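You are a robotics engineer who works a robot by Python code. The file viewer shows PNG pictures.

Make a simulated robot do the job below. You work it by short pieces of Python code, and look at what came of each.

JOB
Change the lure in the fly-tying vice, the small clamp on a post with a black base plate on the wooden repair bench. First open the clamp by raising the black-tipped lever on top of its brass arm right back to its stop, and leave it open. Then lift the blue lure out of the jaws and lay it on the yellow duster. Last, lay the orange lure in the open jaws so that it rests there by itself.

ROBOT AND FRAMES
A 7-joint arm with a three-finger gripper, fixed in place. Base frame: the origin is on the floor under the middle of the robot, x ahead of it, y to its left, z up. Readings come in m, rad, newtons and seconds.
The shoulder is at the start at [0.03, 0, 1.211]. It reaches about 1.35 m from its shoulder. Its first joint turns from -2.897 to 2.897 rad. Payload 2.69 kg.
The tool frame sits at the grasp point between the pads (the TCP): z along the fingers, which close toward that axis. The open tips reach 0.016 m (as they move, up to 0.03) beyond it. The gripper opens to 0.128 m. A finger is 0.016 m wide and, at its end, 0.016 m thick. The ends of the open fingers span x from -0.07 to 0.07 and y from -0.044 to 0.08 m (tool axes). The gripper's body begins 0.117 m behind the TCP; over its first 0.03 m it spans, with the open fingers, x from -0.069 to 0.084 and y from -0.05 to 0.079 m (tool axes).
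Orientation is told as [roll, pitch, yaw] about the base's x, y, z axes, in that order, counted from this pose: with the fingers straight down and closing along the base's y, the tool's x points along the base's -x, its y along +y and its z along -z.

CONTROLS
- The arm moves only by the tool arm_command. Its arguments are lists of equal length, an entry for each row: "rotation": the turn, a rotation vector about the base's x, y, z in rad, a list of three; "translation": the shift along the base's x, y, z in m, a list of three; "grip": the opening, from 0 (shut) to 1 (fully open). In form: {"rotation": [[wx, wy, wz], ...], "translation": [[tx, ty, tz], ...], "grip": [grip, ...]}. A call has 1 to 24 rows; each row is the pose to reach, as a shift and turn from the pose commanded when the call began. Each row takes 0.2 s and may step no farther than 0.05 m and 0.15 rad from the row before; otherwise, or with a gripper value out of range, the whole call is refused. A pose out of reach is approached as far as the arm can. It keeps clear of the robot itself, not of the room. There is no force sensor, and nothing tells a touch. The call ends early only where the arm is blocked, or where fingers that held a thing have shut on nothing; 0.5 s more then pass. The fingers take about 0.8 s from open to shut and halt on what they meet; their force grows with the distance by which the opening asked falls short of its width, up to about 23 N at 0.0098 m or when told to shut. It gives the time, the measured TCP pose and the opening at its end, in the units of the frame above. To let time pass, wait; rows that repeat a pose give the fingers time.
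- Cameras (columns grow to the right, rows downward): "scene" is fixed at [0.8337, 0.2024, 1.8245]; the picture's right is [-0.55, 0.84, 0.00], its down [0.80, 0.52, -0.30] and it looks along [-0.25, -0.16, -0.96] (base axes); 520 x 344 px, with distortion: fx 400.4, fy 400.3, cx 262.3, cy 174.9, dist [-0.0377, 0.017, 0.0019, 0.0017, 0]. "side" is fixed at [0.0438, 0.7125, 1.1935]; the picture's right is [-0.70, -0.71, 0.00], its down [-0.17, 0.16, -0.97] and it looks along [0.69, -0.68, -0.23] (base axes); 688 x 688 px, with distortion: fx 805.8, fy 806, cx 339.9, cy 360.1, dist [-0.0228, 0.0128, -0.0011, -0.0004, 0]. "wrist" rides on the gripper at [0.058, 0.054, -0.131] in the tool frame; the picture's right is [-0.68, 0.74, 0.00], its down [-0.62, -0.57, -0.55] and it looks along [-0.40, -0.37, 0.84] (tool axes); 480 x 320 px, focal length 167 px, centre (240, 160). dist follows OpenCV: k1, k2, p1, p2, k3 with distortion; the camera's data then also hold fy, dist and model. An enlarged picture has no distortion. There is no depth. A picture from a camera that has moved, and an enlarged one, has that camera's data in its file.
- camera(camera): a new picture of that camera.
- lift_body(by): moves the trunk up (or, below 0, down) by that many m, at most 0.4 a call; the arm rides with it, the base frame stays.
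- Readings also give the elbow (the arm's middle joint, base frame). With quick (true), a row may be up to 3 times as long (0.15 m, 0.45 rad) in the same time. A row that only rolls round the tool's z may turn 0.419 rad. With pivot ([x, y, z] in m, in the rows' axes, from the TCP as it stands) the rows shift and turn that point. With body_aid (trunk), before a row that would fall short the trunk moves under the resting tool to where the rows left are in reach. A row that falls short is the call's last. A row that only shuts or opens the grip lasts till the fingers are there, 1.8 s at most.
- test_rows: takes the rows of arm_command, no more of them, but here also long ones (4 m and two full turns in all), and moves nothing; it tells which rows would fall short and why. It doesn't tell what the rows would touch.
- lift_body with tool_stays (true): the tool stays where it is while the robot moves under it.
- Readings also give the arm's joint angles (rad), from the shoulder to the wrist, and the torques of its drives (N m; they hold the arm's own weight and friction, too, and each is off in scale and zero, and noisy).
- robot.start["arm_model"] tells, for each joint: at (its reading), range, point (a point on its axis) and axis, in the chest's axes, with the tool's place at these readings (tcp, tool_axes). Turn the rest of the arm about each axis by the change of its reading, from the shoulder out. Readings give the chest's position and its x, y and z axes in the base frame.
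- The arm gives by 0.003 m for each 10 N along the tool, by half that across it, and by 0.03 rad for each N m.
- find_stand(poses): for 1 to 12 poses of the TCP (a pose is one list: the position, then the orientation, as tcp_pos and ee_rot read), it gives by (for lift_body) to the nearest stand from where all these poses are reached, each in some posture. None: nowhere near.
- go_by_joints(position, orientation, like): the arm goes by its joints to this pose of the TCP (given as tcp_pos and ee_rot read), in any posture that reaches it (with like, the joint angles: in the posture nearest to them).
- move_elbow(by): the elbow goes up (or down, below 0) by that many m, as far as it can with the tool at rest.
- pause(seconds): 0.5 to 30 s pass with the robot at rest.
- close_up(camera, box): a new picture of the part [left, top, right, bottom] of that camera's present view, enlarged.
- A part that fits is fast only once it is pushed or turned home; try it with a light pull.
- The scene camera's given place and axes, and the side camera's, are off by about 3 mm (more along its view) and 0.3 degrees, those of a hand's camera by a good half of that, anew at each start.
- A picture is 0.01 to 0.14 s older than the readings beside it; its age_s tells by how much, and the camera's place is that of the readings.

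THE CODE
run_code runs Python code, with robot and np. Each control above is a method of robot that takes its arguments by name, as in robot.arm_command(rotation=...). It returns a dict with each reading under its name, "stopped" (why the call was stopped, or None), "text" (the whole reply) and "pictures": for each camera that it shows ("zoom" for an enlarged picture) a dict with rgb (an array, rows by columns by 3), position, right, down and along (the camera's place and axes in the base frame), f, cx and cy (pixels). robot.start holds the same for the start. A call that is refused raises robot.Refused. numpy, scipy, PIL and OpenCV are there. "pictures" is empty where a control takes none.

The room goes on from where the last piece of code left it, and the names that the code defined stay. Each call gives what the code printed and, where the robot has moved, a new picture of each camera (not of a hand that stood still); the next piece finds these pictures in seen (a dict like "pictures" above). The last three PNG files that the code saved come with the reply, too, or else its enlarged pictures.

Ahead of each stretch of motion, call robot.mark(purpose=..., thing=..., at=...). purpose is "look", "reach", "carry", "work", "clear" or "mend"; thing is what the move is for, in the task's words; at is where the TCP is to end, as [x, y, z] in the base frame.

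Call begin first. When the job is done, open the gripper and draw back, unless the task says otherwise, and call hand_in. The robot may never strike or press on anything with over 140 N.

Request:
begin()

```text
The code runs in /workdir/runs/start0.
time_s: 0.0
tcp_pos: [0.5814, -0.2119, 1.1815]
ee_rot: [0.001, 0.001, 0.001]
opening: 0.1278
joint angles: [0.367, 0.021, 0.368, 1.81, 0.0, 0.942, -0.367]
joint torques: [0.6, -28.91, -27.16, -16.28, -0.21, -0.16, 0.15]
elbow: [0.1707, -0.0548, 1.7251]
trunk travel left (down, up): [-0.158, 0.192]
chest position: [0.0013, -0.0002, 1.2107]
chest axes: [[1.0, 0.0, -0.0001], [0.0, 1.0, 0.0], [0.0001, 0.0, 1.0]]
at 0 s; pictures: scene, wrist, side
```

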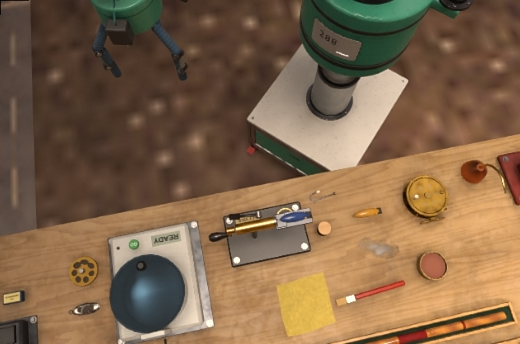

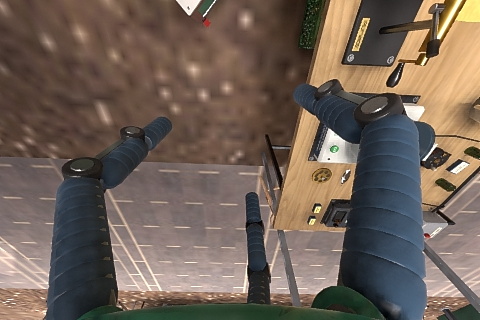

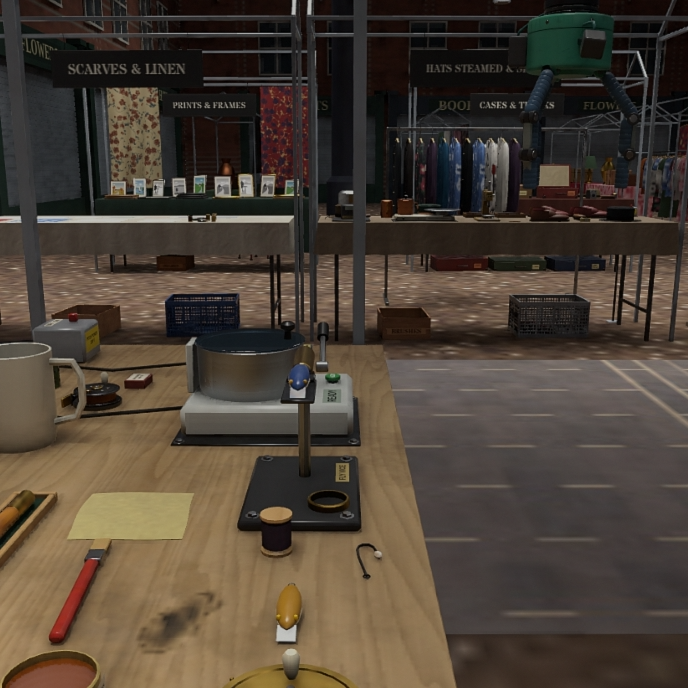

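```python
print(robot.start.keys())
print(robot.start['arm_model'])
for k,v in robot.start['pictures'].items():
    print(k,{a:b for a,b in v.items() if a!='rgb'})
from PIL import Image
Z={}
def zoom(name,cam,box):
    r=robot.close_up(camera=cam,box=box)
    p=r['pictures']['zoom']; Z[name]=p
    Image.fromarray(p['rgb']).save(name+'.png')
    print(name,p['rgb'].shape,{a:b for a,b in p.items() if a!='rgb'})
    return p
zoom('sc1','scene',[200,180,340,280])
zoom('sd1','side',[240,305,360,425])
zoom('wr1','wrist',[340,0,480,110])
```

```text
dict_keys(['stopped', 'text', 'time_s', 'tcp_pos', 'ee_rot', 'opening', 'joint angles', 'joint torques', 'elbow', 'trunk travel left (down, up)', 'chest position', 'chest axes', 'pictures', 'arm_model'])
{'at': [0.36722, 0.02094, 0.36792, 1.81008, 0.0, 0.94248, -0.36722], 'range': [[-2.86234, 2.86234], [-1.46608, 2.05949], [-0.45379, 1.65806], [0.03491, 2.56563], [-2.86234, 2.86234], [-2.00713, 2.00713], [-3.00197, 3.00197]], 'point': [[0.0299, 0.0, -0.1777], [0.0299, 0.0, 0.0003], [0.0353, -0.0021, 0.2758], [0.1717, -0.0545, 0.5138], [0.3193, -0.1113, 0.4545], [0.5806, -0.2118, 0.2512], [0.5806, -0.2118, 0.1812]], 'axis': [[0.0001, 0.0, -1.0], [0.3591, 0.9333, 0.0], [0.3591, 0.9333, 0.0], [0.3591, 0.9333, 0.0], [0.7551, -0.2905, -0.5877], [0.3591, 0.9333, 0.0], [0.0001, -0.0001, -1.0]], 'slides': [False, False, False, False, False, False, False], 'tcp': [0.5806, -0.2119, -0.0288], 'tool_axes': [[-1.0, 0.0, -0.0001], [0.0, 1.0, -0.0001], [0.0001, -0.0001, -1.0]]}
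scene {'position': array([0.8337, 0.2024, 1.8245]), 'right': array([-0.5476,  0.8368,  0.    ]), 'down': array([ 0.7992,  0.523 , -0.2962]), 'along': array([-0.2478, -0.1622, -0.9551]), 'f': 400.4, 'cx': 262.3, 'cy': 174.9, 'fy': 400.3, 'dist': array([-0.0377,  0.017 ,  0.0019,  0.0017,  0.    ]), 'model': 'radial', 'age_s': 0.046}
wrist {'position': array([ 0.5222, -0.1577,  1.3123]), 'right': array([ 6.771e-01,  7.358e-01, -7.000e-04]), 'down': array([ 0.616 , -0.5663,  0.5477]), 'along': array([ 0.4027, -0.3713, -0.8367]), 'f': 166.7, 'cx': 240.0, 'cy': 160.0, 'age_s': 0.044}
side {'position': array([0.0438, 0.7125, 1.1935]), 'right': array([-0.7035, -0.7107,  0.    ]), 'down': array([-0.1652,  0.1636, -0.9726]), 'along': array([ 0.6912, -0.6842, -0.2325]), 'f': 805.8, 'cx': 339.9, 'cy': 360.1, 'fy': 806.0, 'dist': array([-0.0228,  0.0128, -0.0011, -0.0004,  0.    ]), 'model': 'radial', 'age_s': 0.061}
sc1 (347, 520, 3) {'position': array([0.8337, 0.2024, 1.8245]), 'right': array([-0.5476,  0.8368,  0.    ]), 'down': array([ 0.7992,  0.523 , -0.2962]), 'along': array([-0.2478, -0.1622, -0.9551]), 'f': 1383.3, 'cx': 233.4, 'cy': -17.5, 'age_s': 0.046}
sd1 (688, 688, 3) {'position': array([0.0438, 0.7125, 1.1935]), 'right': array([-0.7035, -0.7107,  0.    ]), 'down': array([-0.1652,  0.1636, -0.9726]), 'along': array([ 0.6912, -0.6842, -0.2325]), 'f': 4615.9, 'cx': 572.7, 'cy': 315.5, 'age_s': 0.061}
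wr1 (320, 480, 3) {'position': array([ 0.5222, -0.1577,  1.3123]), 'right': array([ 6.771e-01,  7.358e-01, -7.000e-04]), 'down': array([ 0.616 , -0.5663,  0.5477]), 'along': array([ 0.4027, -0.3713, -0.8367]), 'f': 484.9, 'cx': -218.2, 'cy': 465.5, 'age_s': 0.044}
at 0 s; pictures: sc1.png, sd1.png, wr1.png
```

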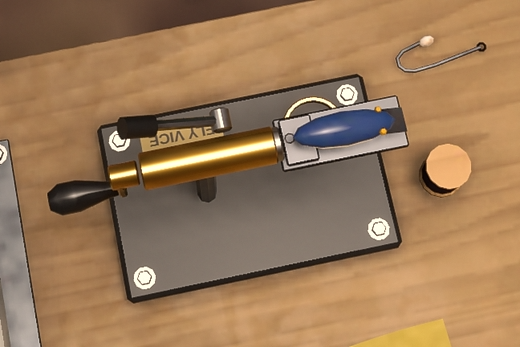

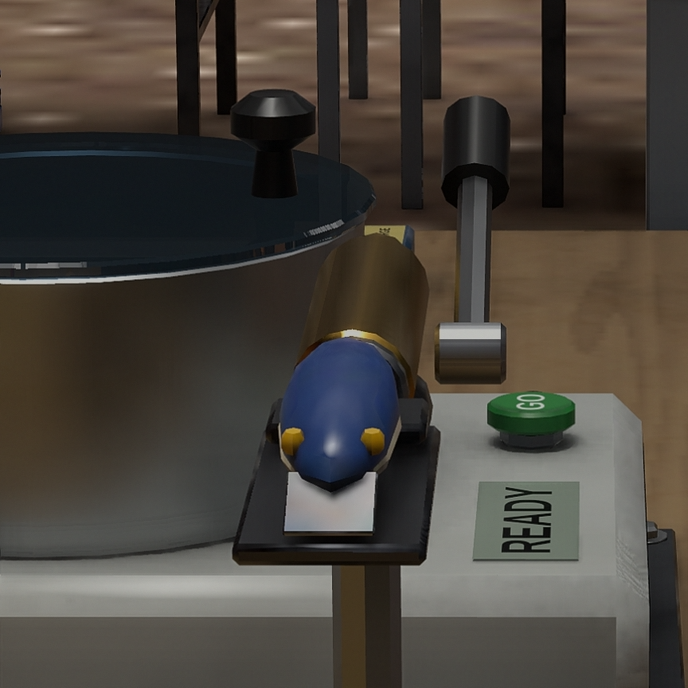

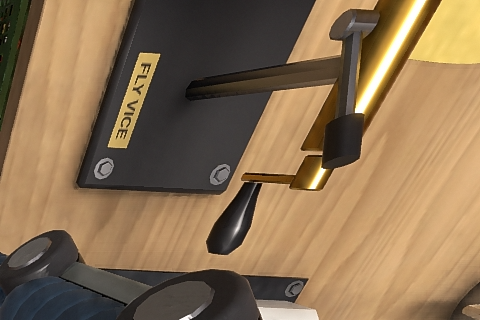

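```python
zoom('sc2','scene',[250,190,337,248])
zoom('sc3','scene',[200,190,287,248])
zoom('sc4','scene',[325,185,412,243])
```

```text
sc2 (347, 520, 3) {'position': array([0.8337, 0.2024, 1.8245]), 'right': array([-0.5476,  0.8368,  0.    ]), 'down': array([ 0.7992,  0.523 , -0.2962]), 'along': array([-0.2478, -0.1622, -0.9551]), 'f': 2388.2, 'cx': 73.7, 'cy': -90.0, 'age_s': 0.046}
sc3 (347, 520, 3) {'position': array([0.8337, 0.2024, 1.8245]), 'right': array([-0.5476,  0.8368,  0.    ]), 'down': array([ 0.7992,  0.523 , -0.2962]), 'along': array([-0.2478, -0.1622, -0.9551]), 'f': 2388.2, 'cx': 372.5, 'cy': -90.0, 'age_s': 0.046}
sc4 (347, 520, 3) {'position': array([0.8337, 0.2024, 1.8245]), 'right': array([-0.5476,  0.8368,  0.    ]), 'down': array([ 0.7992,  0.523 , -0.2962]), 'along': array([-0.2478, -0.1622, -0.9551]), 'f': 2379.2, 'cx': -372.5, 'cy': -59.2, 'age_s': 0.046}
at 0 s; pictures: sc2.png, sc3.png, sc4.png
```

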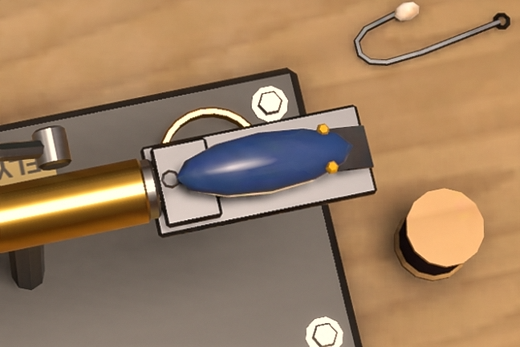

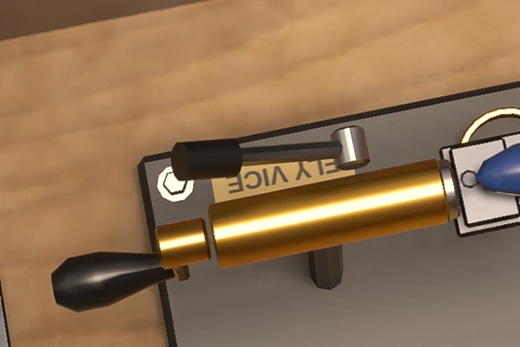

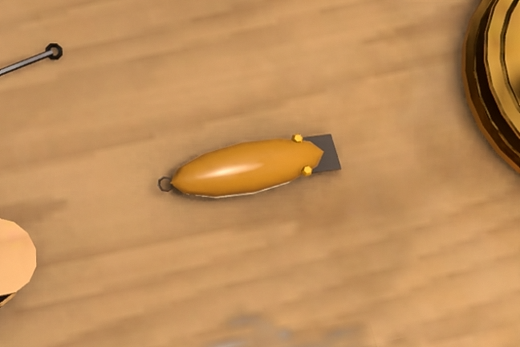

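```python
zoom('sd2','side',[230,550,345,665])
zoom('sd3','side',[180,310,420,550])
zoom('wr2','wrist',[400,0,480,54])
```

```text
sd2 (688, 688, 3) {'position': array([0.0438, 0.7125, 1.1935]), 'right': array([-0.7035, -0.7107,  0.    ]), 'down': array([-0.1652,  0.1636, -0.9726]), 'along': array([ 0.6912, -0.6842, -0.2325]), 'f': 4779.3, 'cx': 655.6, 'cy': -1128.5, 'age_s': 0.061}
sd3 (688, 688, 3) {'position': array([0.0438, 0.7125, 1.1935]), 'right': array([-0.7035, -0.7107,  0.    ]), 'down': array([-0.1652,  0.1636, -0.9726]), 'along': array([ 0.6912, -0.6842, -0.2325]), 'f': 2304.7, 'cx': 458.2, 'cy': 143.2, 'age_s': 0.061}
wr2 (320, 480, 3) {'position': array([ 0.5222, -0.1577,  1.3123]), 'right': array([ 6.771e-01,  7.358e-01, -7.000e-04]), 'down': array([ 0.616 , -0.5663,  0.5477]), 'along': array([ 0.4027, -0.3713, -0.8367]), 'f': 987.8, 'cx': -942.2, 'cy': 948.1, 'age_s': 0.044}
at 0 s; pictures: sd2.png, sd3.png, wr2.png
```

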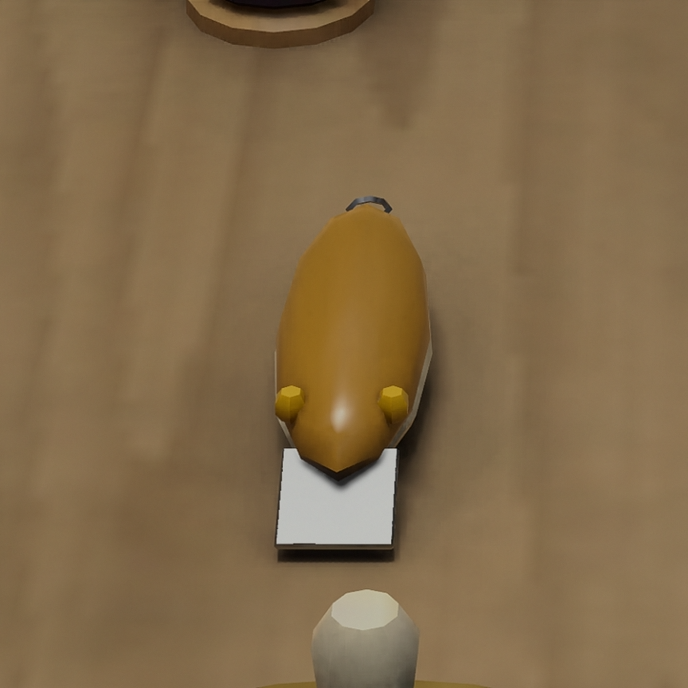

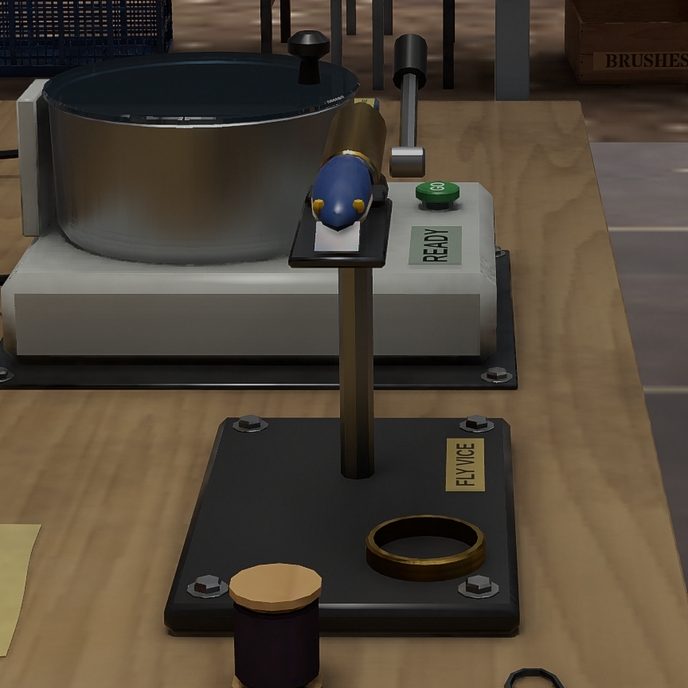

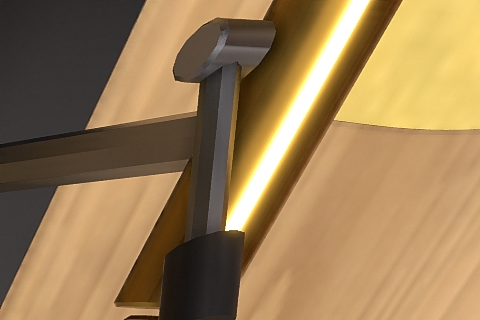

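```python
import cv2
np.set_printoptions(precision=4,suppress=True)
for k,v in robot.start['pictures'].items(): Z[k+'0']=v
def ray(p,uv):
    if isinstance(p,str): p=Z[p]
    u,v=uv
    if 'dist' in p:
        K=np.array([[p['f'],0,p['cx']],[0,p['fy'],p['cy']],[0,0,1]])
        x,y=cv2.undistortPoints(np.array([[[u,v]]],float),K,np.array(p['dist']))[0,0]
    else: x,y=(u-p['cx'])/p['f'],(v-p['cy'])/p['f']
    d=x*p['right']+y*p['down']+p['along']
    return np.array(p['position']),d/np.linalg.norm(d)
def proj(p,X):
    if isinstance(p,str): p=Z[p]
    d=np.array(X)-p['position']; x,y,z=d@p['right'],d@p['down'],d@p['along']
    if 'dist' in p:
        K=np.array([[p['f'],0,p['cx']],[0,p['fy'],p['cy']],[0,0,1]])
        return cv2.projectPoints(np.array([[x,y,z]]),np.zeros(3),np.zeros(3),K,np.array(p['dist']))[0][0,0]
    return np.array([p['cx']+p['f']*x/z,p['cy']+p['f']*y/z])
def tri(*obs,name=''):
    A=np.zeros((3,3));b=np.zeros(3);R=[]
    for p,uv in obs:
        o,d=ray(p,uv);M=np.eye(3)-np.outer(d,d);A+=M;b+=M@o;R.append((o,M))
    X=np.linalg.solve(A,b)
    print(name,X,'res mm',[round(1000*np.linalg.norm(M@(X-o)),1) for o,M in R]);return X
def onz(p,uv,z):
    o,d=ray(p,uv);return o+d*(z-o[2])/d[2]
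hub=tri(('sc3',(351,146)),('sd1',(470,353)),('wr2',(224,48)),name='hub')
tri(('sc3',(351,146)),('sd1',(470,353)),name='hub2')
tip=tri(('sc3',(206,159)),('sd1',(475,150)),('wr1',(343,140)),name='tip centre')
tri(('sc3',(206,159)),('sd1',(475,150)),name='tip2')
e1=tri(('sc2',(323,129)),('sd1',(372,440)),name='blue eye R')
e2=tri(('sc2',(332,168)),('sd1',(292,440)),name='blue eye L')
c1=tri(('sc2',(356,106)),('sd1',(424,548)),name='plate corner R')
c2=tri(('sc2',(375,193)),('sd1',(235,548)),name='plate corner L')
l1=tri(('sc2',(364,125)),('sd1',(375,532)),name='blue lip R')
l2=tri(('sc2',(373,166)),('sd1',(284,532)),name='blue lip L')
o1=tri(('sc4',(298,138)),('sd2',(394,400)),name='or eye R')
o2=tri(('sc4',(307,171)),('sd2',(289,400)),name='or eye L')
o3=tri(('sc4',(331,134)),('sd2',(394,545)),name='or lip R')
o4=tri(('sc4',(341,169)),('sd2',(276,545)),name='or lip L')
o5=tri(('sc4',(165,184)),('sd2',(369,208)),name='or ring')
b1=tri(('sc1',(347,94)),('sd3',(478,583)),name='bolt FR')
b2=tri(('sc1',(379,229)),('sd3',(208,583)),name='bolt FL')
b3=tri(('sc1',(119,140)),('sd3',(476,422)),('wr1',(104,168)),name='bolt BR')
b4=tri(('sc1',(145,277)),('sd3',(250,422)),('wr1',(220,175)),name='bolt BL')
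tri(('scene0',(277,285)),('side0',(193,493)),name='duster')
tri(('scene0',(323,273)),('side0',(183,539)),name='duster')
tri(('scene0',(335,322)),('side0',(68,539)),name='duster')
tri(('scene0',(287,336)),('side0',(92,493)),name='duster')
```

```text
hub [0.6893 0.101  0.9717] res mm [np.float64(2.5), np.float64(1.8), np.float64(3.5)]
hub2 [0.6918 0.1001 0.9727] res mm [np.float64(0.2), np.float64(0.2)]
tip centre [0.7258 0.0647 1.0019] res mm [np.float64(2.6), np.float64(2.2), np.float64(3.9)]
tip2 [0.7283 0.0639 1.0035] res mm [np.float64(0.3), np.float64(0.3)]
blue eye R [0.6343 0.1789 0.9805] res mm [np.float64(0.5), np.float64(0.5)]
blue eye L [0.6446 0.189  0.9805] res mm [np.float64(0.6), np.float64(0.6)]
plate corner R [0.6164 0.1838 0.9651] res mm [np.float64(1.0), np.float64(1.0)]
plate corner L [0.6404 0.2065 0.9649] res mm [np.float64(0.7), np.float64(0.7)]
blue lip R [0.6218 0.1902 0.9683] res mm [np.float64(0.7), np.float64(0.7)]
blue lip L [0.6332 0.201  0.9682] res mm [np.float64(0.4), np.float64(0.4)]
or eye R [0.4932 0.3201 0.833 ] res mm [np.float64(0.9), np.float64(0.9)]
or eye L [0.5036 0.3301 0.8328] res mm [np.float64(0.9), np.float64(0.9)]
or lip R [0.4799 0.3323 0.822 ] res mm [np.float64(1.1), np.float64(1.1)]
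or lip L [0.4912 0.3433 0.8218] res mm [np.float64(0.9), np.float64(0.9)]
or ring [0.5405 0.2829 0.8292] res mm [np.float64(0.8), np.float64(0.8)]
bolt FR [0.6027 0.15   0.8362] res mm [np.float64(0.8), np.float64(0.8)]
bolt FL [0.6735 0.2206 0.836 ] res mm [np.float64(0.6), np.float64(0.6)]
bolt BR [0.7194 0.0313 0.836 ] res mm [np.float64(2.9), np.float64(2.0), np.float64(4.2)]
bolt BL [0.7902 0.1017 0.8357] res mm [np.float64(2.2), np.float64(1.9), np.float64(3.5)]
duster [0.7882 0.2155 0.8238] res mm [np.float64(1.2), np.float64(1.2)]
duster [0.7012 0.2918 0.8213] res mm [np.float64(1.7), np.float64(1.7)]
duster [0.7839 0.3749 0.8209] res mm [np.float64(0.1), np.float64(0.1)]
duster [0.873  0.298  0.8225] res mm [np.float64(2.0), np.float64(2.0)]
at 0 s; pictures: none, as the robot has not moved
```

```python
zoom('g1','side',[480,10,680,210])
zoom('g2','scene',[75,0,205,87])
zoom('g3','wrist',[120,60,360,220])
```

```text
g1 (688, 688, 3) {'position': array([0.0438, 0.7125, 1.1935]), 'right': array([-0.7035, -0.7107,  0.    ]), 'down': array([-0.1652,  0.1636, -0.9726]), 'along': array([ 0.6912, -0.6842, -0.2325]), 'f': 2744.6, 'cx': -478.0, 'cy': 1198.9, 'age_s': 0.061}
g2 (347, 520, 3) {'position': array([0.8337, 0.2024, 1.8245]), 'right': array([-0.5476,  0.8368,  0.    ]), 'down': array([ 0.7992,  0.523 , -0.2962]), 'along': array([-0.2478, -0.1622, -0.9551]), 'f': 1545.2, 'cx': 738.8, 'cy': 687.5, 'age_s': 0.046}
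g3 (320, 480, 3) {'position': array([ 0.5222, -0.1577,  1.3123]), 'right': array([ 0.6771,  0.7358, -0.0007]), 'down': array([ 0.616 , -0.5663,  0.5477]), 'along': array([ 0.4027, -0.3713, -0.8367]), 'f': 333.4, 'cx': 240.0, 'cy': 200.0, 'age_s': 0.044}
at 0 s; pictures: g1.png, g2.png, g3.png
```

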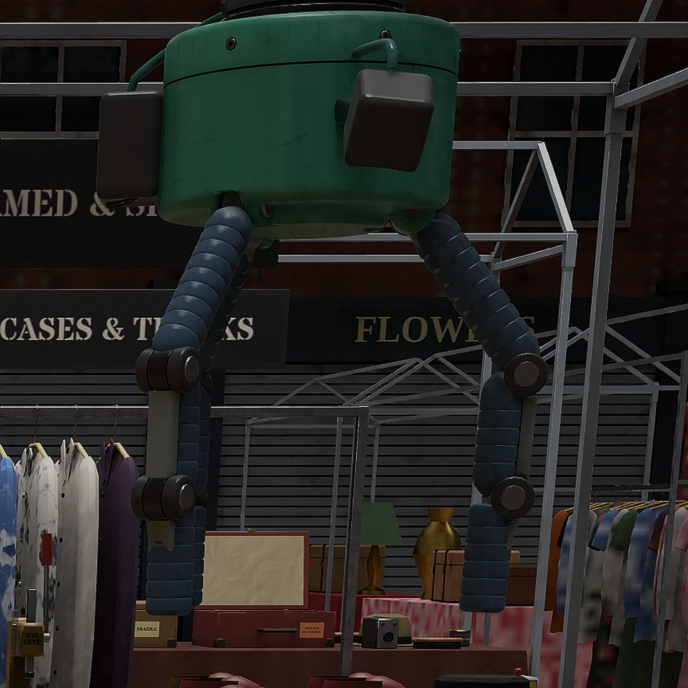

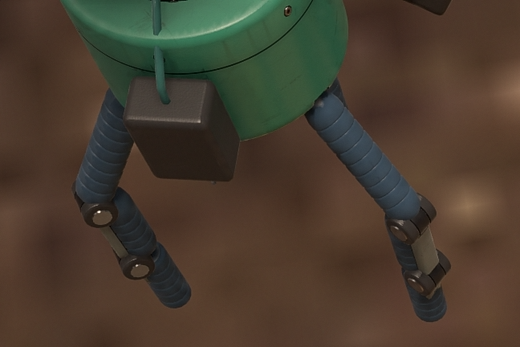

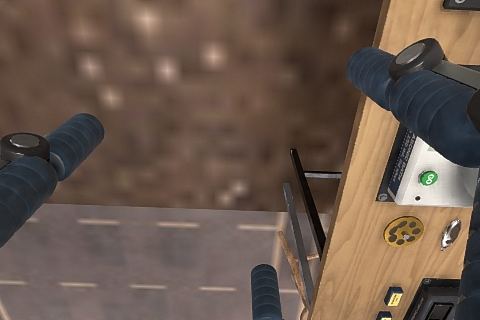

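```python
from scipy.spatial.transform import Rotation as Rot
R0=np.diag([-1.,1,-1])
def Rof(rpy): return Rot.from_euler('xyz',rpy).as_matrix()@R0
def rpyof(R): return Rot.from_matrix(R@R0.T).as_euler('xyz')
S=robot.start
P=np.array(S['tcp_pos']);R=Rof(S['ee_rot'])
def fingers(P,R,op,z=0.016):
    return [P+R@np.array([(op/2+0.008)*np.cos(t),(op/2+0.008)*np.sin(t),z]) for t in np.radians([90,210,330])]
def draw(name,pts,out,gain=1.0,scale=1):
    im=np.clip(Z[name]['rgb']*gain,0,255).astype(np.uint8).copy()
    im=cv2.resize(im,None,fx=scale,fy=scale,interpolation=cv2.INTER_CUBIC)
    for X in pts:
        u=(proj(name,X))*scale
        if np.all(np.abs(u)<5000): cv2.circle(im,(int(round(u[0])),int(round(u[1]))),1,(255,0,0),-1)
    Image.fromarray(im).save(out)
pts=[]
for F in fingers(P,R,S['opening']):
    pts+= [F+R@np.array([0.008*np.cos(t),0.008*np.sin(t),0]) for t in np.linspace(0,6.28,16)]
draw('g1',pts,'a.png',1.8);draw('g2',pts,'b.png',1.5,2);draw('g3',pts,'c.png',1.2,2)
```

```text
at 0 s; pictures: a.png, b.png, c.png
```

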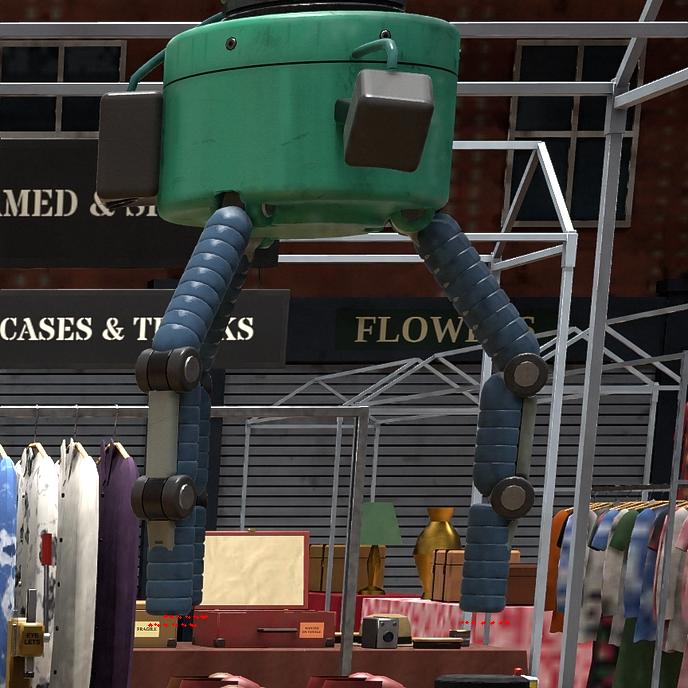

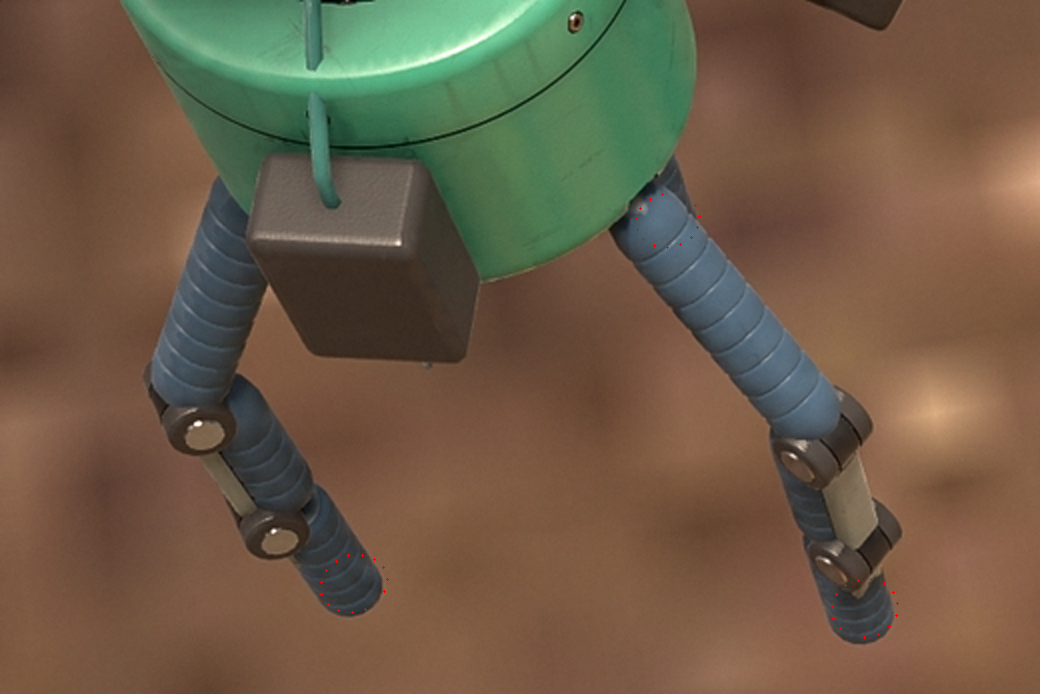

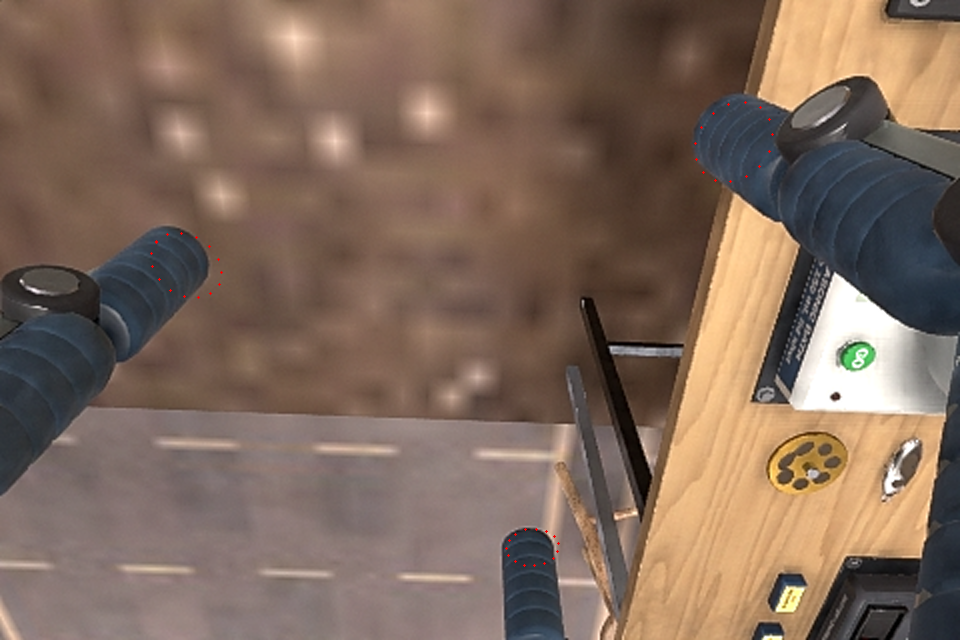

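```python
from scipy.spatial.transform import Slerp
zz=np.array([0,0,1.])
av=((b1+b2)-(b3+b4));av[2]=0;av/=np.linalg.norm(av);print(av)
av=np.array([-0.7071,0.7071,0]);nv=np.array([0.7071,0.7071,0])
tri(('scene0',(141,265)),('sd1',(273,100)),name='pot knob')
tri(('sc3',(56,287)),('wr1',(217,250)),name='crank end')
H=np.array([0.6905,0.1005,0.9695])
def dlev(th): return -np.cos(th)*av+np.sin(th)*zz
def Rfrom(zdir,fdir,fang):
    z=zdir/np.linalg.norm(zdir);u=fdir-z*(fdir@z);u/=np.linalg.norm(u);v=np.cross(z,u)
    return np.c_[u,v,z]@Rot.from_euler('z',-fang,degrees=True).as_matrix()
def Rlev(th): return Rfrom(-dlev(th),dlev(th-np.pi/2),330)
cmdP=np.array([0.5816,-0.2120,1.1817]);cmdR=R0.copy();cmdG=1.0
def rows_of(poses):
    return dict(rotation=[Rot.from_matrix(R@cmdR.T).as_rotvec().tolist() for P,R,g in poses],translation=[(P-cmdP).tolist() for P,R,g in poses],grip=[float(g) for P,R,g in poses])
def bez(C,s):
    C=[np.array(c,float) for c in C]
    while len(C)>1: C=[(1-s)*a+s*b for a,b in zip(C[:-1],C[1:])]
    return C[0]
def ease(t,k=0.6): return (1-k)*t+k*(3*t*t-2*t**3)
def path(ctrl,R1,g1,n,rend=1.0,gr=(0,1),r0=0.0):
    sl=Slerp([0,1],Rot.from_matrix([cmdR,R1]));out=[]
    for i in range(1,n+1):
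        t=i/n;s=ease(t)
        out.append((bez([cmdP]+list(ctrl),s),sl(np.clip(ease(np.clip((t-r0)/(rend-r0),0,1)),0,1)).as_matrix(),cmdG+(g1-cmdG)*np.clip((t-gr[0])/(gr[1]-gr[0]),0,1)))
    return out
def steps(poses):
    q=[(cmdP,cmdR,0)]+poses
    return max(np.linalg.norm(b[0]-a[0]) for a,b in zip(q,q[1:])),max(Rot.from_matrix(b[1]@a[1].T).magnitude() for a,b in zip(q,q[1:]))
LOG=[]
def run(poses,verbose=True):
    global cmdP,cmdR,cmdG,last
    r=robot.arm_command(**rows_of(poses));last=r
    cmdP,cmdR,cmdG=poses[-1][0].copy(),poses[-1][1].copy(),poses[-1][2]
    LOG.append((cmdP,cmdR,cmdG,r))
    if verbose:
        print(r['text']);print('stopped',r['stopped'],'err mm',1000*(np.array(r['tcp_pos'])-cmdP),'rot err',Rot.from_matrix(Rof(r['ee_rot'])@cmdR.T).as_rotvec())
    return r
th0=np.radians(31)
pre=H+dlev(th0)*0.125
print(pre,rpyof(Rlev(th0)))
pp=path([pre+dlev(th0)*0.10+zz*0.03,pre],Rlev(th0),0.30,19)
print(steps(pp))
print(robot.test_rows(**rows_of(pp))['text'])
tt=pp[3::4]+[pp[-1]]+[(H+dlev(t)*0.075,Rlev(t),0.3) for t in np.radians([31,50,70,90,110,130,150])]
r=robot.test_rows(**rows_of(tt));print(r)
```

```text
[-0.7007  0.7135  0.    ]
pot knob [ 0.9171 -0.0458  0.9741] res mm [np.float64(0.8), np.float64(0.8)]
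crank end [0.7877 0.0337 0.926 ] res mm [np.float64(2.9), np.float64(2.9)]
[0.7663 0.0247 1.0339] [ 0.694  -0.8365  1.5138]
(np.float64(0.02857046510167254), 0.13844831969728452)
every row is in reach
{'stopped': None, 'text': 'every row is in reach', 'every row is in reach': '', 'pictures': {}}
at 0 s; pictures: scene, wrist, side
```

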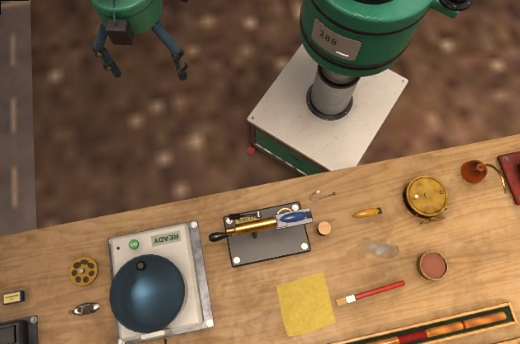

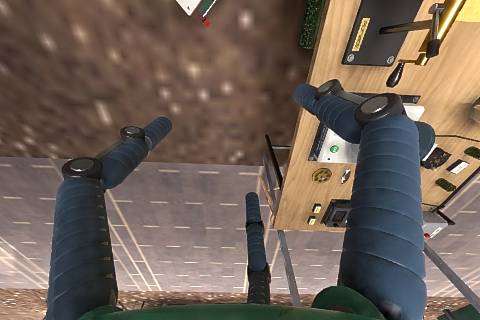

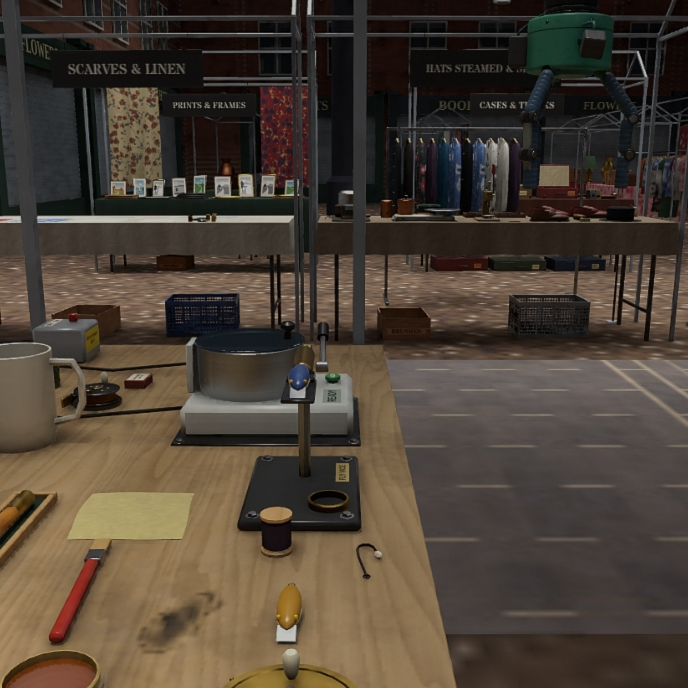

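```python
av=np.array([-0.703,0.711,0]);av/=np.linalg.norm(av);nv=np.array([av[1],-av[0],0])
pre=H+dlev(th0)*0.125
pp=path([pre+dlev(th0)*0.08+zz*0.03,pre],Rlev(th0),0.28,19,gr=(0,0.7))
print(steps(pp))
robot.mark(purpose='reach',thing='black-tipped lever of the vice',at=(H+dlev(th0)*0.075).tolist())
r=run(pp)
def zat(name,cam,X,half):
    p=robot.camera(camera=cam)['pictures'][cam];Z[name+'_full']=p
    u,v=proj(p,X);h,w=p['rgb'].shape[:2];hy=half*h/w
    u=np.clip(u,half,w-half);v=np.clip(v,hy,h-hy)
    r=robot.close_up(camera=cam,box=[int(round(x)) for x in (u-half,v-hy,u+half,v+hy)])
    p=r['pictures']['zoom'];Z[name]=p;p['P']=np.array(last['tcp_pos']);p['R']=Rof(last['ee_rot']);p['op']=last['opening']
    Image.fromarray(p['rgb']).save(name+'.png');return p
zat('wA','wrist',H+dlev(th0)*0.06,60);zat('sdA','side',H+dlev(th0)*0.07,58);zat('scA','scene',H+dlev(th0)*0.06,44)
```

```text
(np.float64(0.028635940340311642), 0.13813357043443308)
time_s: 4.3
tcp_pos: [0.7648, 0.0234, 1.0324]
ee_rot: [0.697, -0.838, 1.509]
opening: 0.0354
joint angles: [0.161, 0.88, 0.302, 1.042, 0.546, 1.815, -2.117]
joint torques: [0.45, -57.59, -34.32, -13.76, 0.52, 1.29, 0.26]
elbow: [0.507, -0.0783, 1.4485]
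joints allow a turn about the tool's z of: [5.061, -0.873]
trunk travel left (down, up): [-0.158, 0.192]
chest position: [0.0011, -0.0003, 1.2107]
chest axes: [[1.0, 0.0, 0.0002], [0.0, 1.0, 0.0001], [-0.0002, -0.0001, 1.0]]
stopped None err mm [-1.0337 -0.909  -1.4798] rot err [0.0016 0.0019 0.003 ]
at 4 s; pictures: scene, wrist, side, wA.png, sdA.png, scA.png
```

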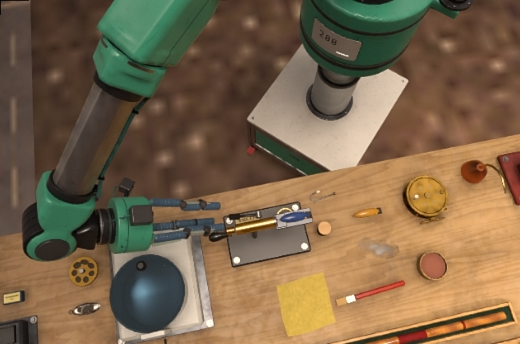

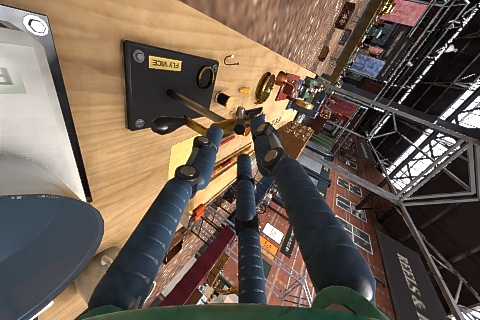

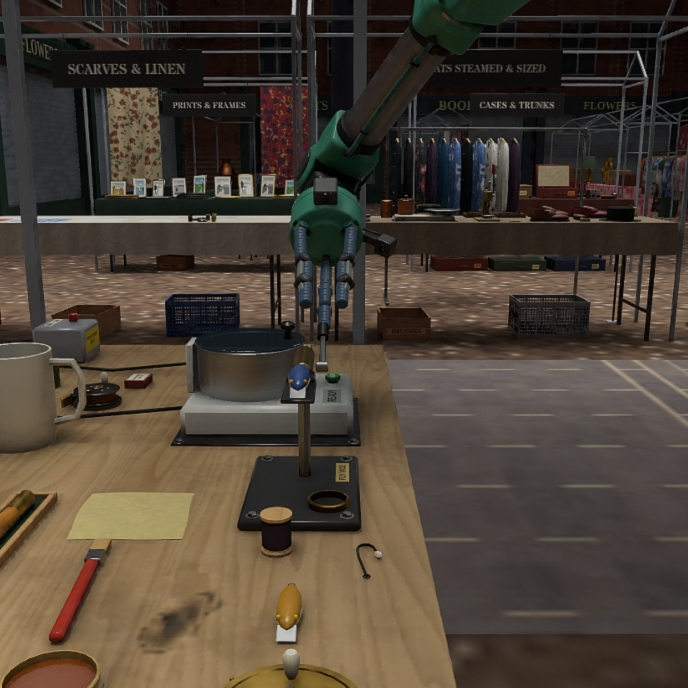

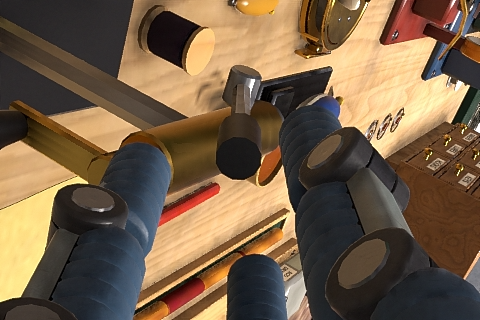

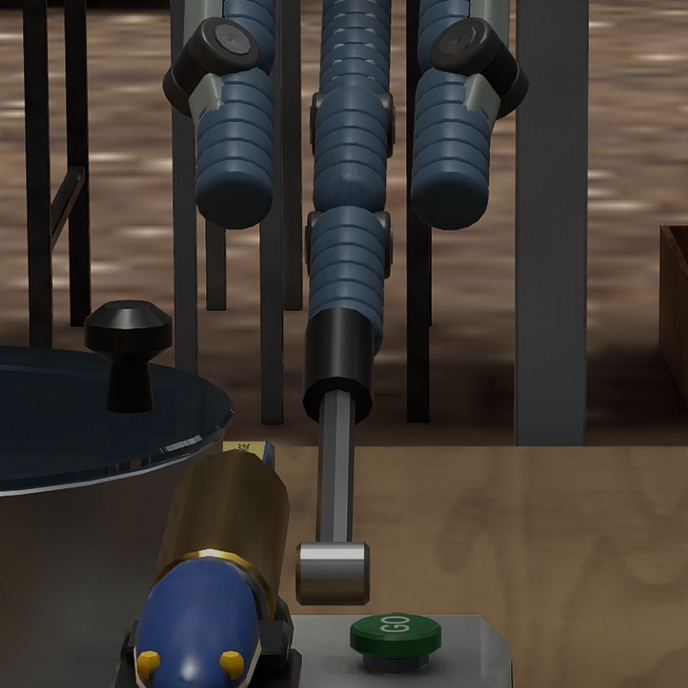

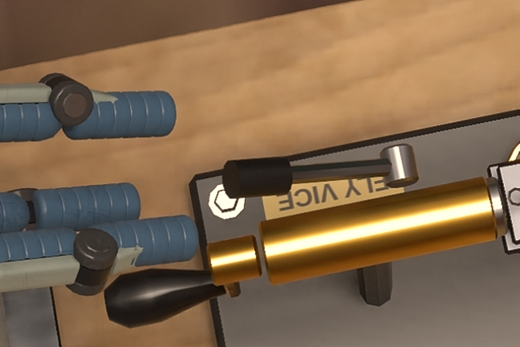

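```python
from scipy.optimize import least_squares
Z['wA_full']['P']=Z['wA']['P'];Z['wA_full']['R']=Z['wA']['R']
p=zat('wA2','wrist',(b1+b2+b3+b4)/4,75)
def camof(n):
    pos=np.array(Z[n]['position'])
    if np.linalg.norm(pos-Z['scene0']['position'])<1e-3: return 0
    if np.linalg.norm(pos-Z['side0']['position'])<1e-3: return 1
    return 2
CAL=np.zeros((3,6))
def cc(n,cal=None):
    cal=CAL if cal is None else cal
    p=dict(Z[n]);c=cal[camof(n)];M=np.c_[p['right'],p['down'],p['along']]
    p['position']=np.array(p['position'])+M@c[:3];M=M@Rot.from_rotvec(c[3:]).as_matrix()
    p['right'],p['down'],p['along']=M.T;return p
def up(n,box,s,out,gain=1.3):
    im=np.clip(Z[n]['rgb'][box[1]:box[3],box[0]:box[2]]*gain,0,255).astype(np.uint8)
    Image.fromarray(cv2.resize(im,None,fx=s,fy=s,interpolation=cv2.INTER_CUBIC)).save(out)
up('wA',(0,0,480,320),2,'a.png',1.6);up('wA2',(0,0,480,320),2,'b.png')
```

```text
at 4 s; pictures: wA2.png, a.png, b.png
```

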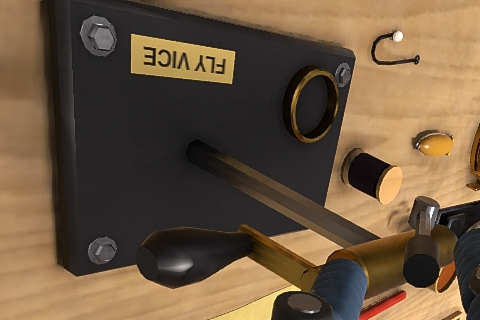

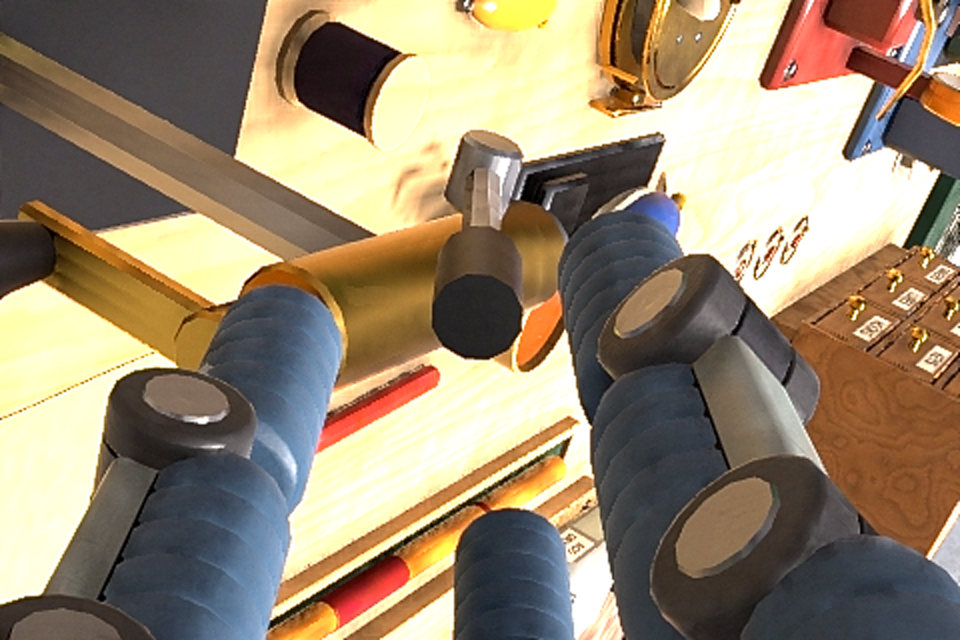

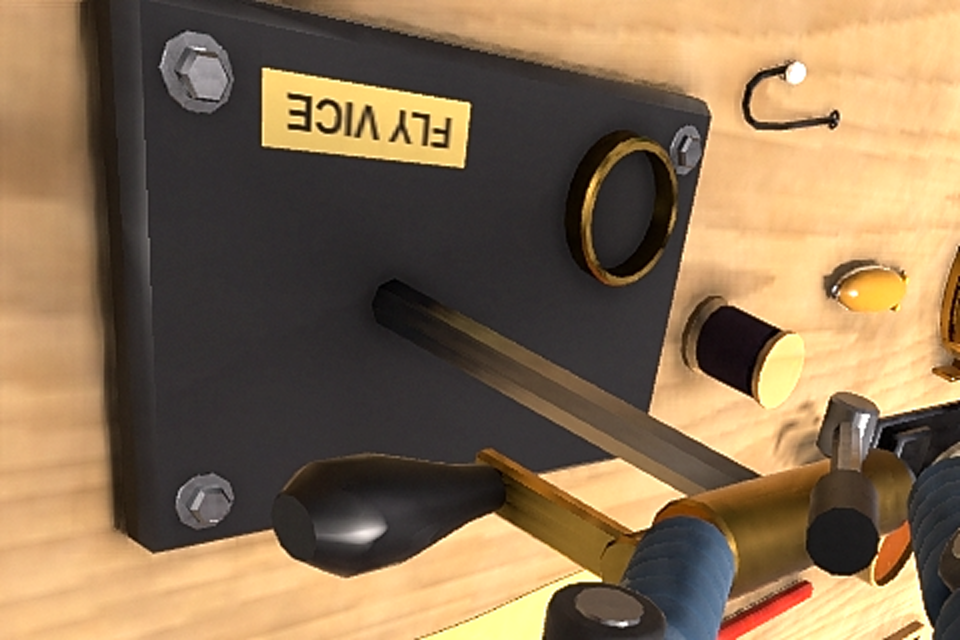

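```python
for n in ['g1','g2','g3']: Z[n]['P']=np.array(S['tcp_pos']);Z[n]['R']=Rof(S['ee_rot']);Z[n]['op']=S['opening']
OBS={'BR':[('sc1',(119,140)),('sd3',(476,419)),('wr1',(104,168)),('wA2',(103,38))],
'BL':[('sc1',(145,277)),('sd3',(250,419)),('wr1',(221,175)),('wA2',(106,253))],
'FR':[('sc1',(347,94)),('sd3',(478,579)),('wA2',(345,75))],
'FL':[('sc1',(379,229)),('sd3',(208,579))],
'spool':[('sc2',(445,228)),('sd3',(276,581)),('wA2',(390,185))],
'bead':[('sc2',(406,11)),('side0',(379,554)),('wA2',(397.5,36))],
'hub':[('sc3',(351,146)),('sd1',(470,353)),('wr2',(224,48)),('wA',(242,88))],
'tipend':[('wA',(239,158)),('sc3',(176,161)),('sd1',(476,127)),('wr1',(342,160))],
'plateR':[('sc2',(356,106)),('sd1',(424,548)),('wA',(332,68))]}
FOBS=[('g1',0,(169,613)),('g1',2,(484,611)),('g2',1,(174.5,293)),('g2',0,(430,307)),('g3',2,(87,131)),('g3',0,(369,68)),('g3',1,(264,272)),
('sdA',1,(233,198)),('sdA',0,(450,198)),('scA',0,(175,113)),('scA',1,(197,238)),('scA',2,(138,202)),('wA',1,(256,273)),('wA',2,(141,166)),('wA',0,(310,130))]
def BA():
    global CAL,PT,TL
    names=list(OBS);ops=sorted({round(Z[n]['op'],3) for n,_,_ in FOBS})
    X0=[]
    for k in names:
        A=np.zeros((3,3));b=np.zeros(3)
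        for n,uv in OBS[k]:
            o,d=ray(n,uv);M=np.eye(3)-np.outer(d,d);A+=M;b+=M@o
        X0.append(np.linalg.solve(A,b))
    x0=np.r_[np.zeros(18),[0.016 if o>0.12 else 0.028 for o in ops],np.ravel(X0)]
    def res(x):
        cal=x[:18].reshape(3,6);tl=dict(zip(ops,x[18:18+len(ops)]));X=x[18+len(ops):].reshape(-1,3);r=[]
        C={}
        def e(n,Xw,uv,sig):
            if n not in C: C[n]=cc(n,cal)
            p=C[n];dist=(Xw-p['position'])@p['along']
            s=np.hypot(sig,0.0015*dist) if camof(n)==2 else sig
            return (proj(p,Xw)-np.array(uv))*dist/p['f']/s
        for k,Xk in zip(names,X):
            for n,uv in OBS[k]: r+=list(e(n,Xk,uv,0.0005))
        for n,i,uv in FOBS:
            p=Z[n];r+=list(e(n,fingers(p['P'],p['R'],p['op'],tl[round(p['op'],3)])[i],uv,0.0007))
        r+=list((cal/np.array([[.003,.003,.005,.005,.005,.005]]*2+[[.002,.002,.003,.003,.003,.003]])).ravel())
        r+=[(tl[o]-(0.016 if o>0.12 else 0.029))/(0.0007 if o>0.12 else 0.0015) for o in ops]
        return np.array(r)
    s=least_squares(res,x0,loss='soft_l1',x_scale=0.001);x=s.x
    CAL=x[:18].reshape(3,6);TL=dict(zip(ops,x[18:18+len(ops)]));PT=dict(zip(names,x[18+len(ops):].reshape(-1,3)))
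    print(CAL,TL);print('rms',np.sqrt(np.mean(s.fun**2)),'max',np.abs(s.fun).max())
    for k in PT: print(k,PT[k])
BA()
d=PT['tipend']-PT['hub'];print(np.linalg.norm(d),np.degrees(np.arctan2(d[2],-d@av)),d@nv)
a_=PT['FR']+PT['FL']-PT['BR']-PT['BL'];print(a_/np.linalg.norm(a_))
```

```text
[[ 0.0012  0.0012  0.0013  0.0049  0.0009 -0.0055]
 [ 0.      0.0014  0.0026 -0.0031  0.0022 -0.0028]
 [ 0.0009  0.0013  0.0021  0.0002 -0.     -0.0014]] {0.035: np.float64(0.03177596638128684), 0.128: np.float64(0.01584673134934758)}
rms 0.769515874888474 max 3.480605225810419
BR [0.7174 0.0309 0.8352]
BL [0.7875 0.1015 0.835 ]
FR [0.598  0.15   0.8355]
FL [0.6682 0.2209 0.8354]
spool [0.6084 0.2384 0.8594]
bead [0.5276 0.1772 0.823 ]
hub [0.6876 0.1005 0.9694]
tipend [0.7304 0.058  1.0038]
plateR [0.6117 0.1841 0.9623]
0.06944388713456483 29.714665830111276 0.0005748429492243785
[-0.7074  0.7069  0.002 ]
at 4 s; pictures: none, as the robot has not moved
```

```python
av=np.array([-1,1,0])/2**.5;nv=np.array([1,1,0])/2**.5
H=PT['hub'].copy();th0=np.radians(30)
OFF=np.array([0.0008,0.0007,0.0012])
RL=0.076
tgt=H+OFF+dlev(th0)*RL
robot.mark(purpose='reach',thing='black-tipped lever of the vice',at=tgt.tolist())
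r=run(path([tgt+dlev(th0)*0.03,tgt],Rlev(th0),0.022/0.128,5,gr=(0,0.7)))
zat('wB','wrist',H+dlev(th0)*0.04,60);zat('sdB','side',H+dlev(th0)*0.04,58);zat('scB','scene',H+dlev(th0)*0.04,44);
```

```text
time_s: 6.0
tcp_pos: [0.7338, 0.0542, 1.0089]
ee_rot: [0.706, -0.848, 1.503]
opening: 0.0207
joint angles: [0.133, 0.827, 0.354, 1.129, 0.564, 1.738, -2.147]
joint torques: [1.57, -56.23, -34.19, -12.76, 0.52, 1.58, 0.01]
elbow: [0.5009, -0.066, 1.4627]
joints allow a turn about the tool's z of: [5.061, -0.873]
trunk travel left (down, up): [-0.158, 0.192]
chest position: [0.0015, -0.0001, 1.2107]
chest axes: [[1.0, 0.0, -0.0003], [0.0, 1.0, -0.0001], [0.0003, 0.0001, 1.0]]
stopped None err mm [-1.1591 -0.4597  0.3289] rot err [-0.0004 -0.0051 -0.0019]
at 6 s; pictures: scene, wrist, side, wB.png, sdB.png, scB.png
```

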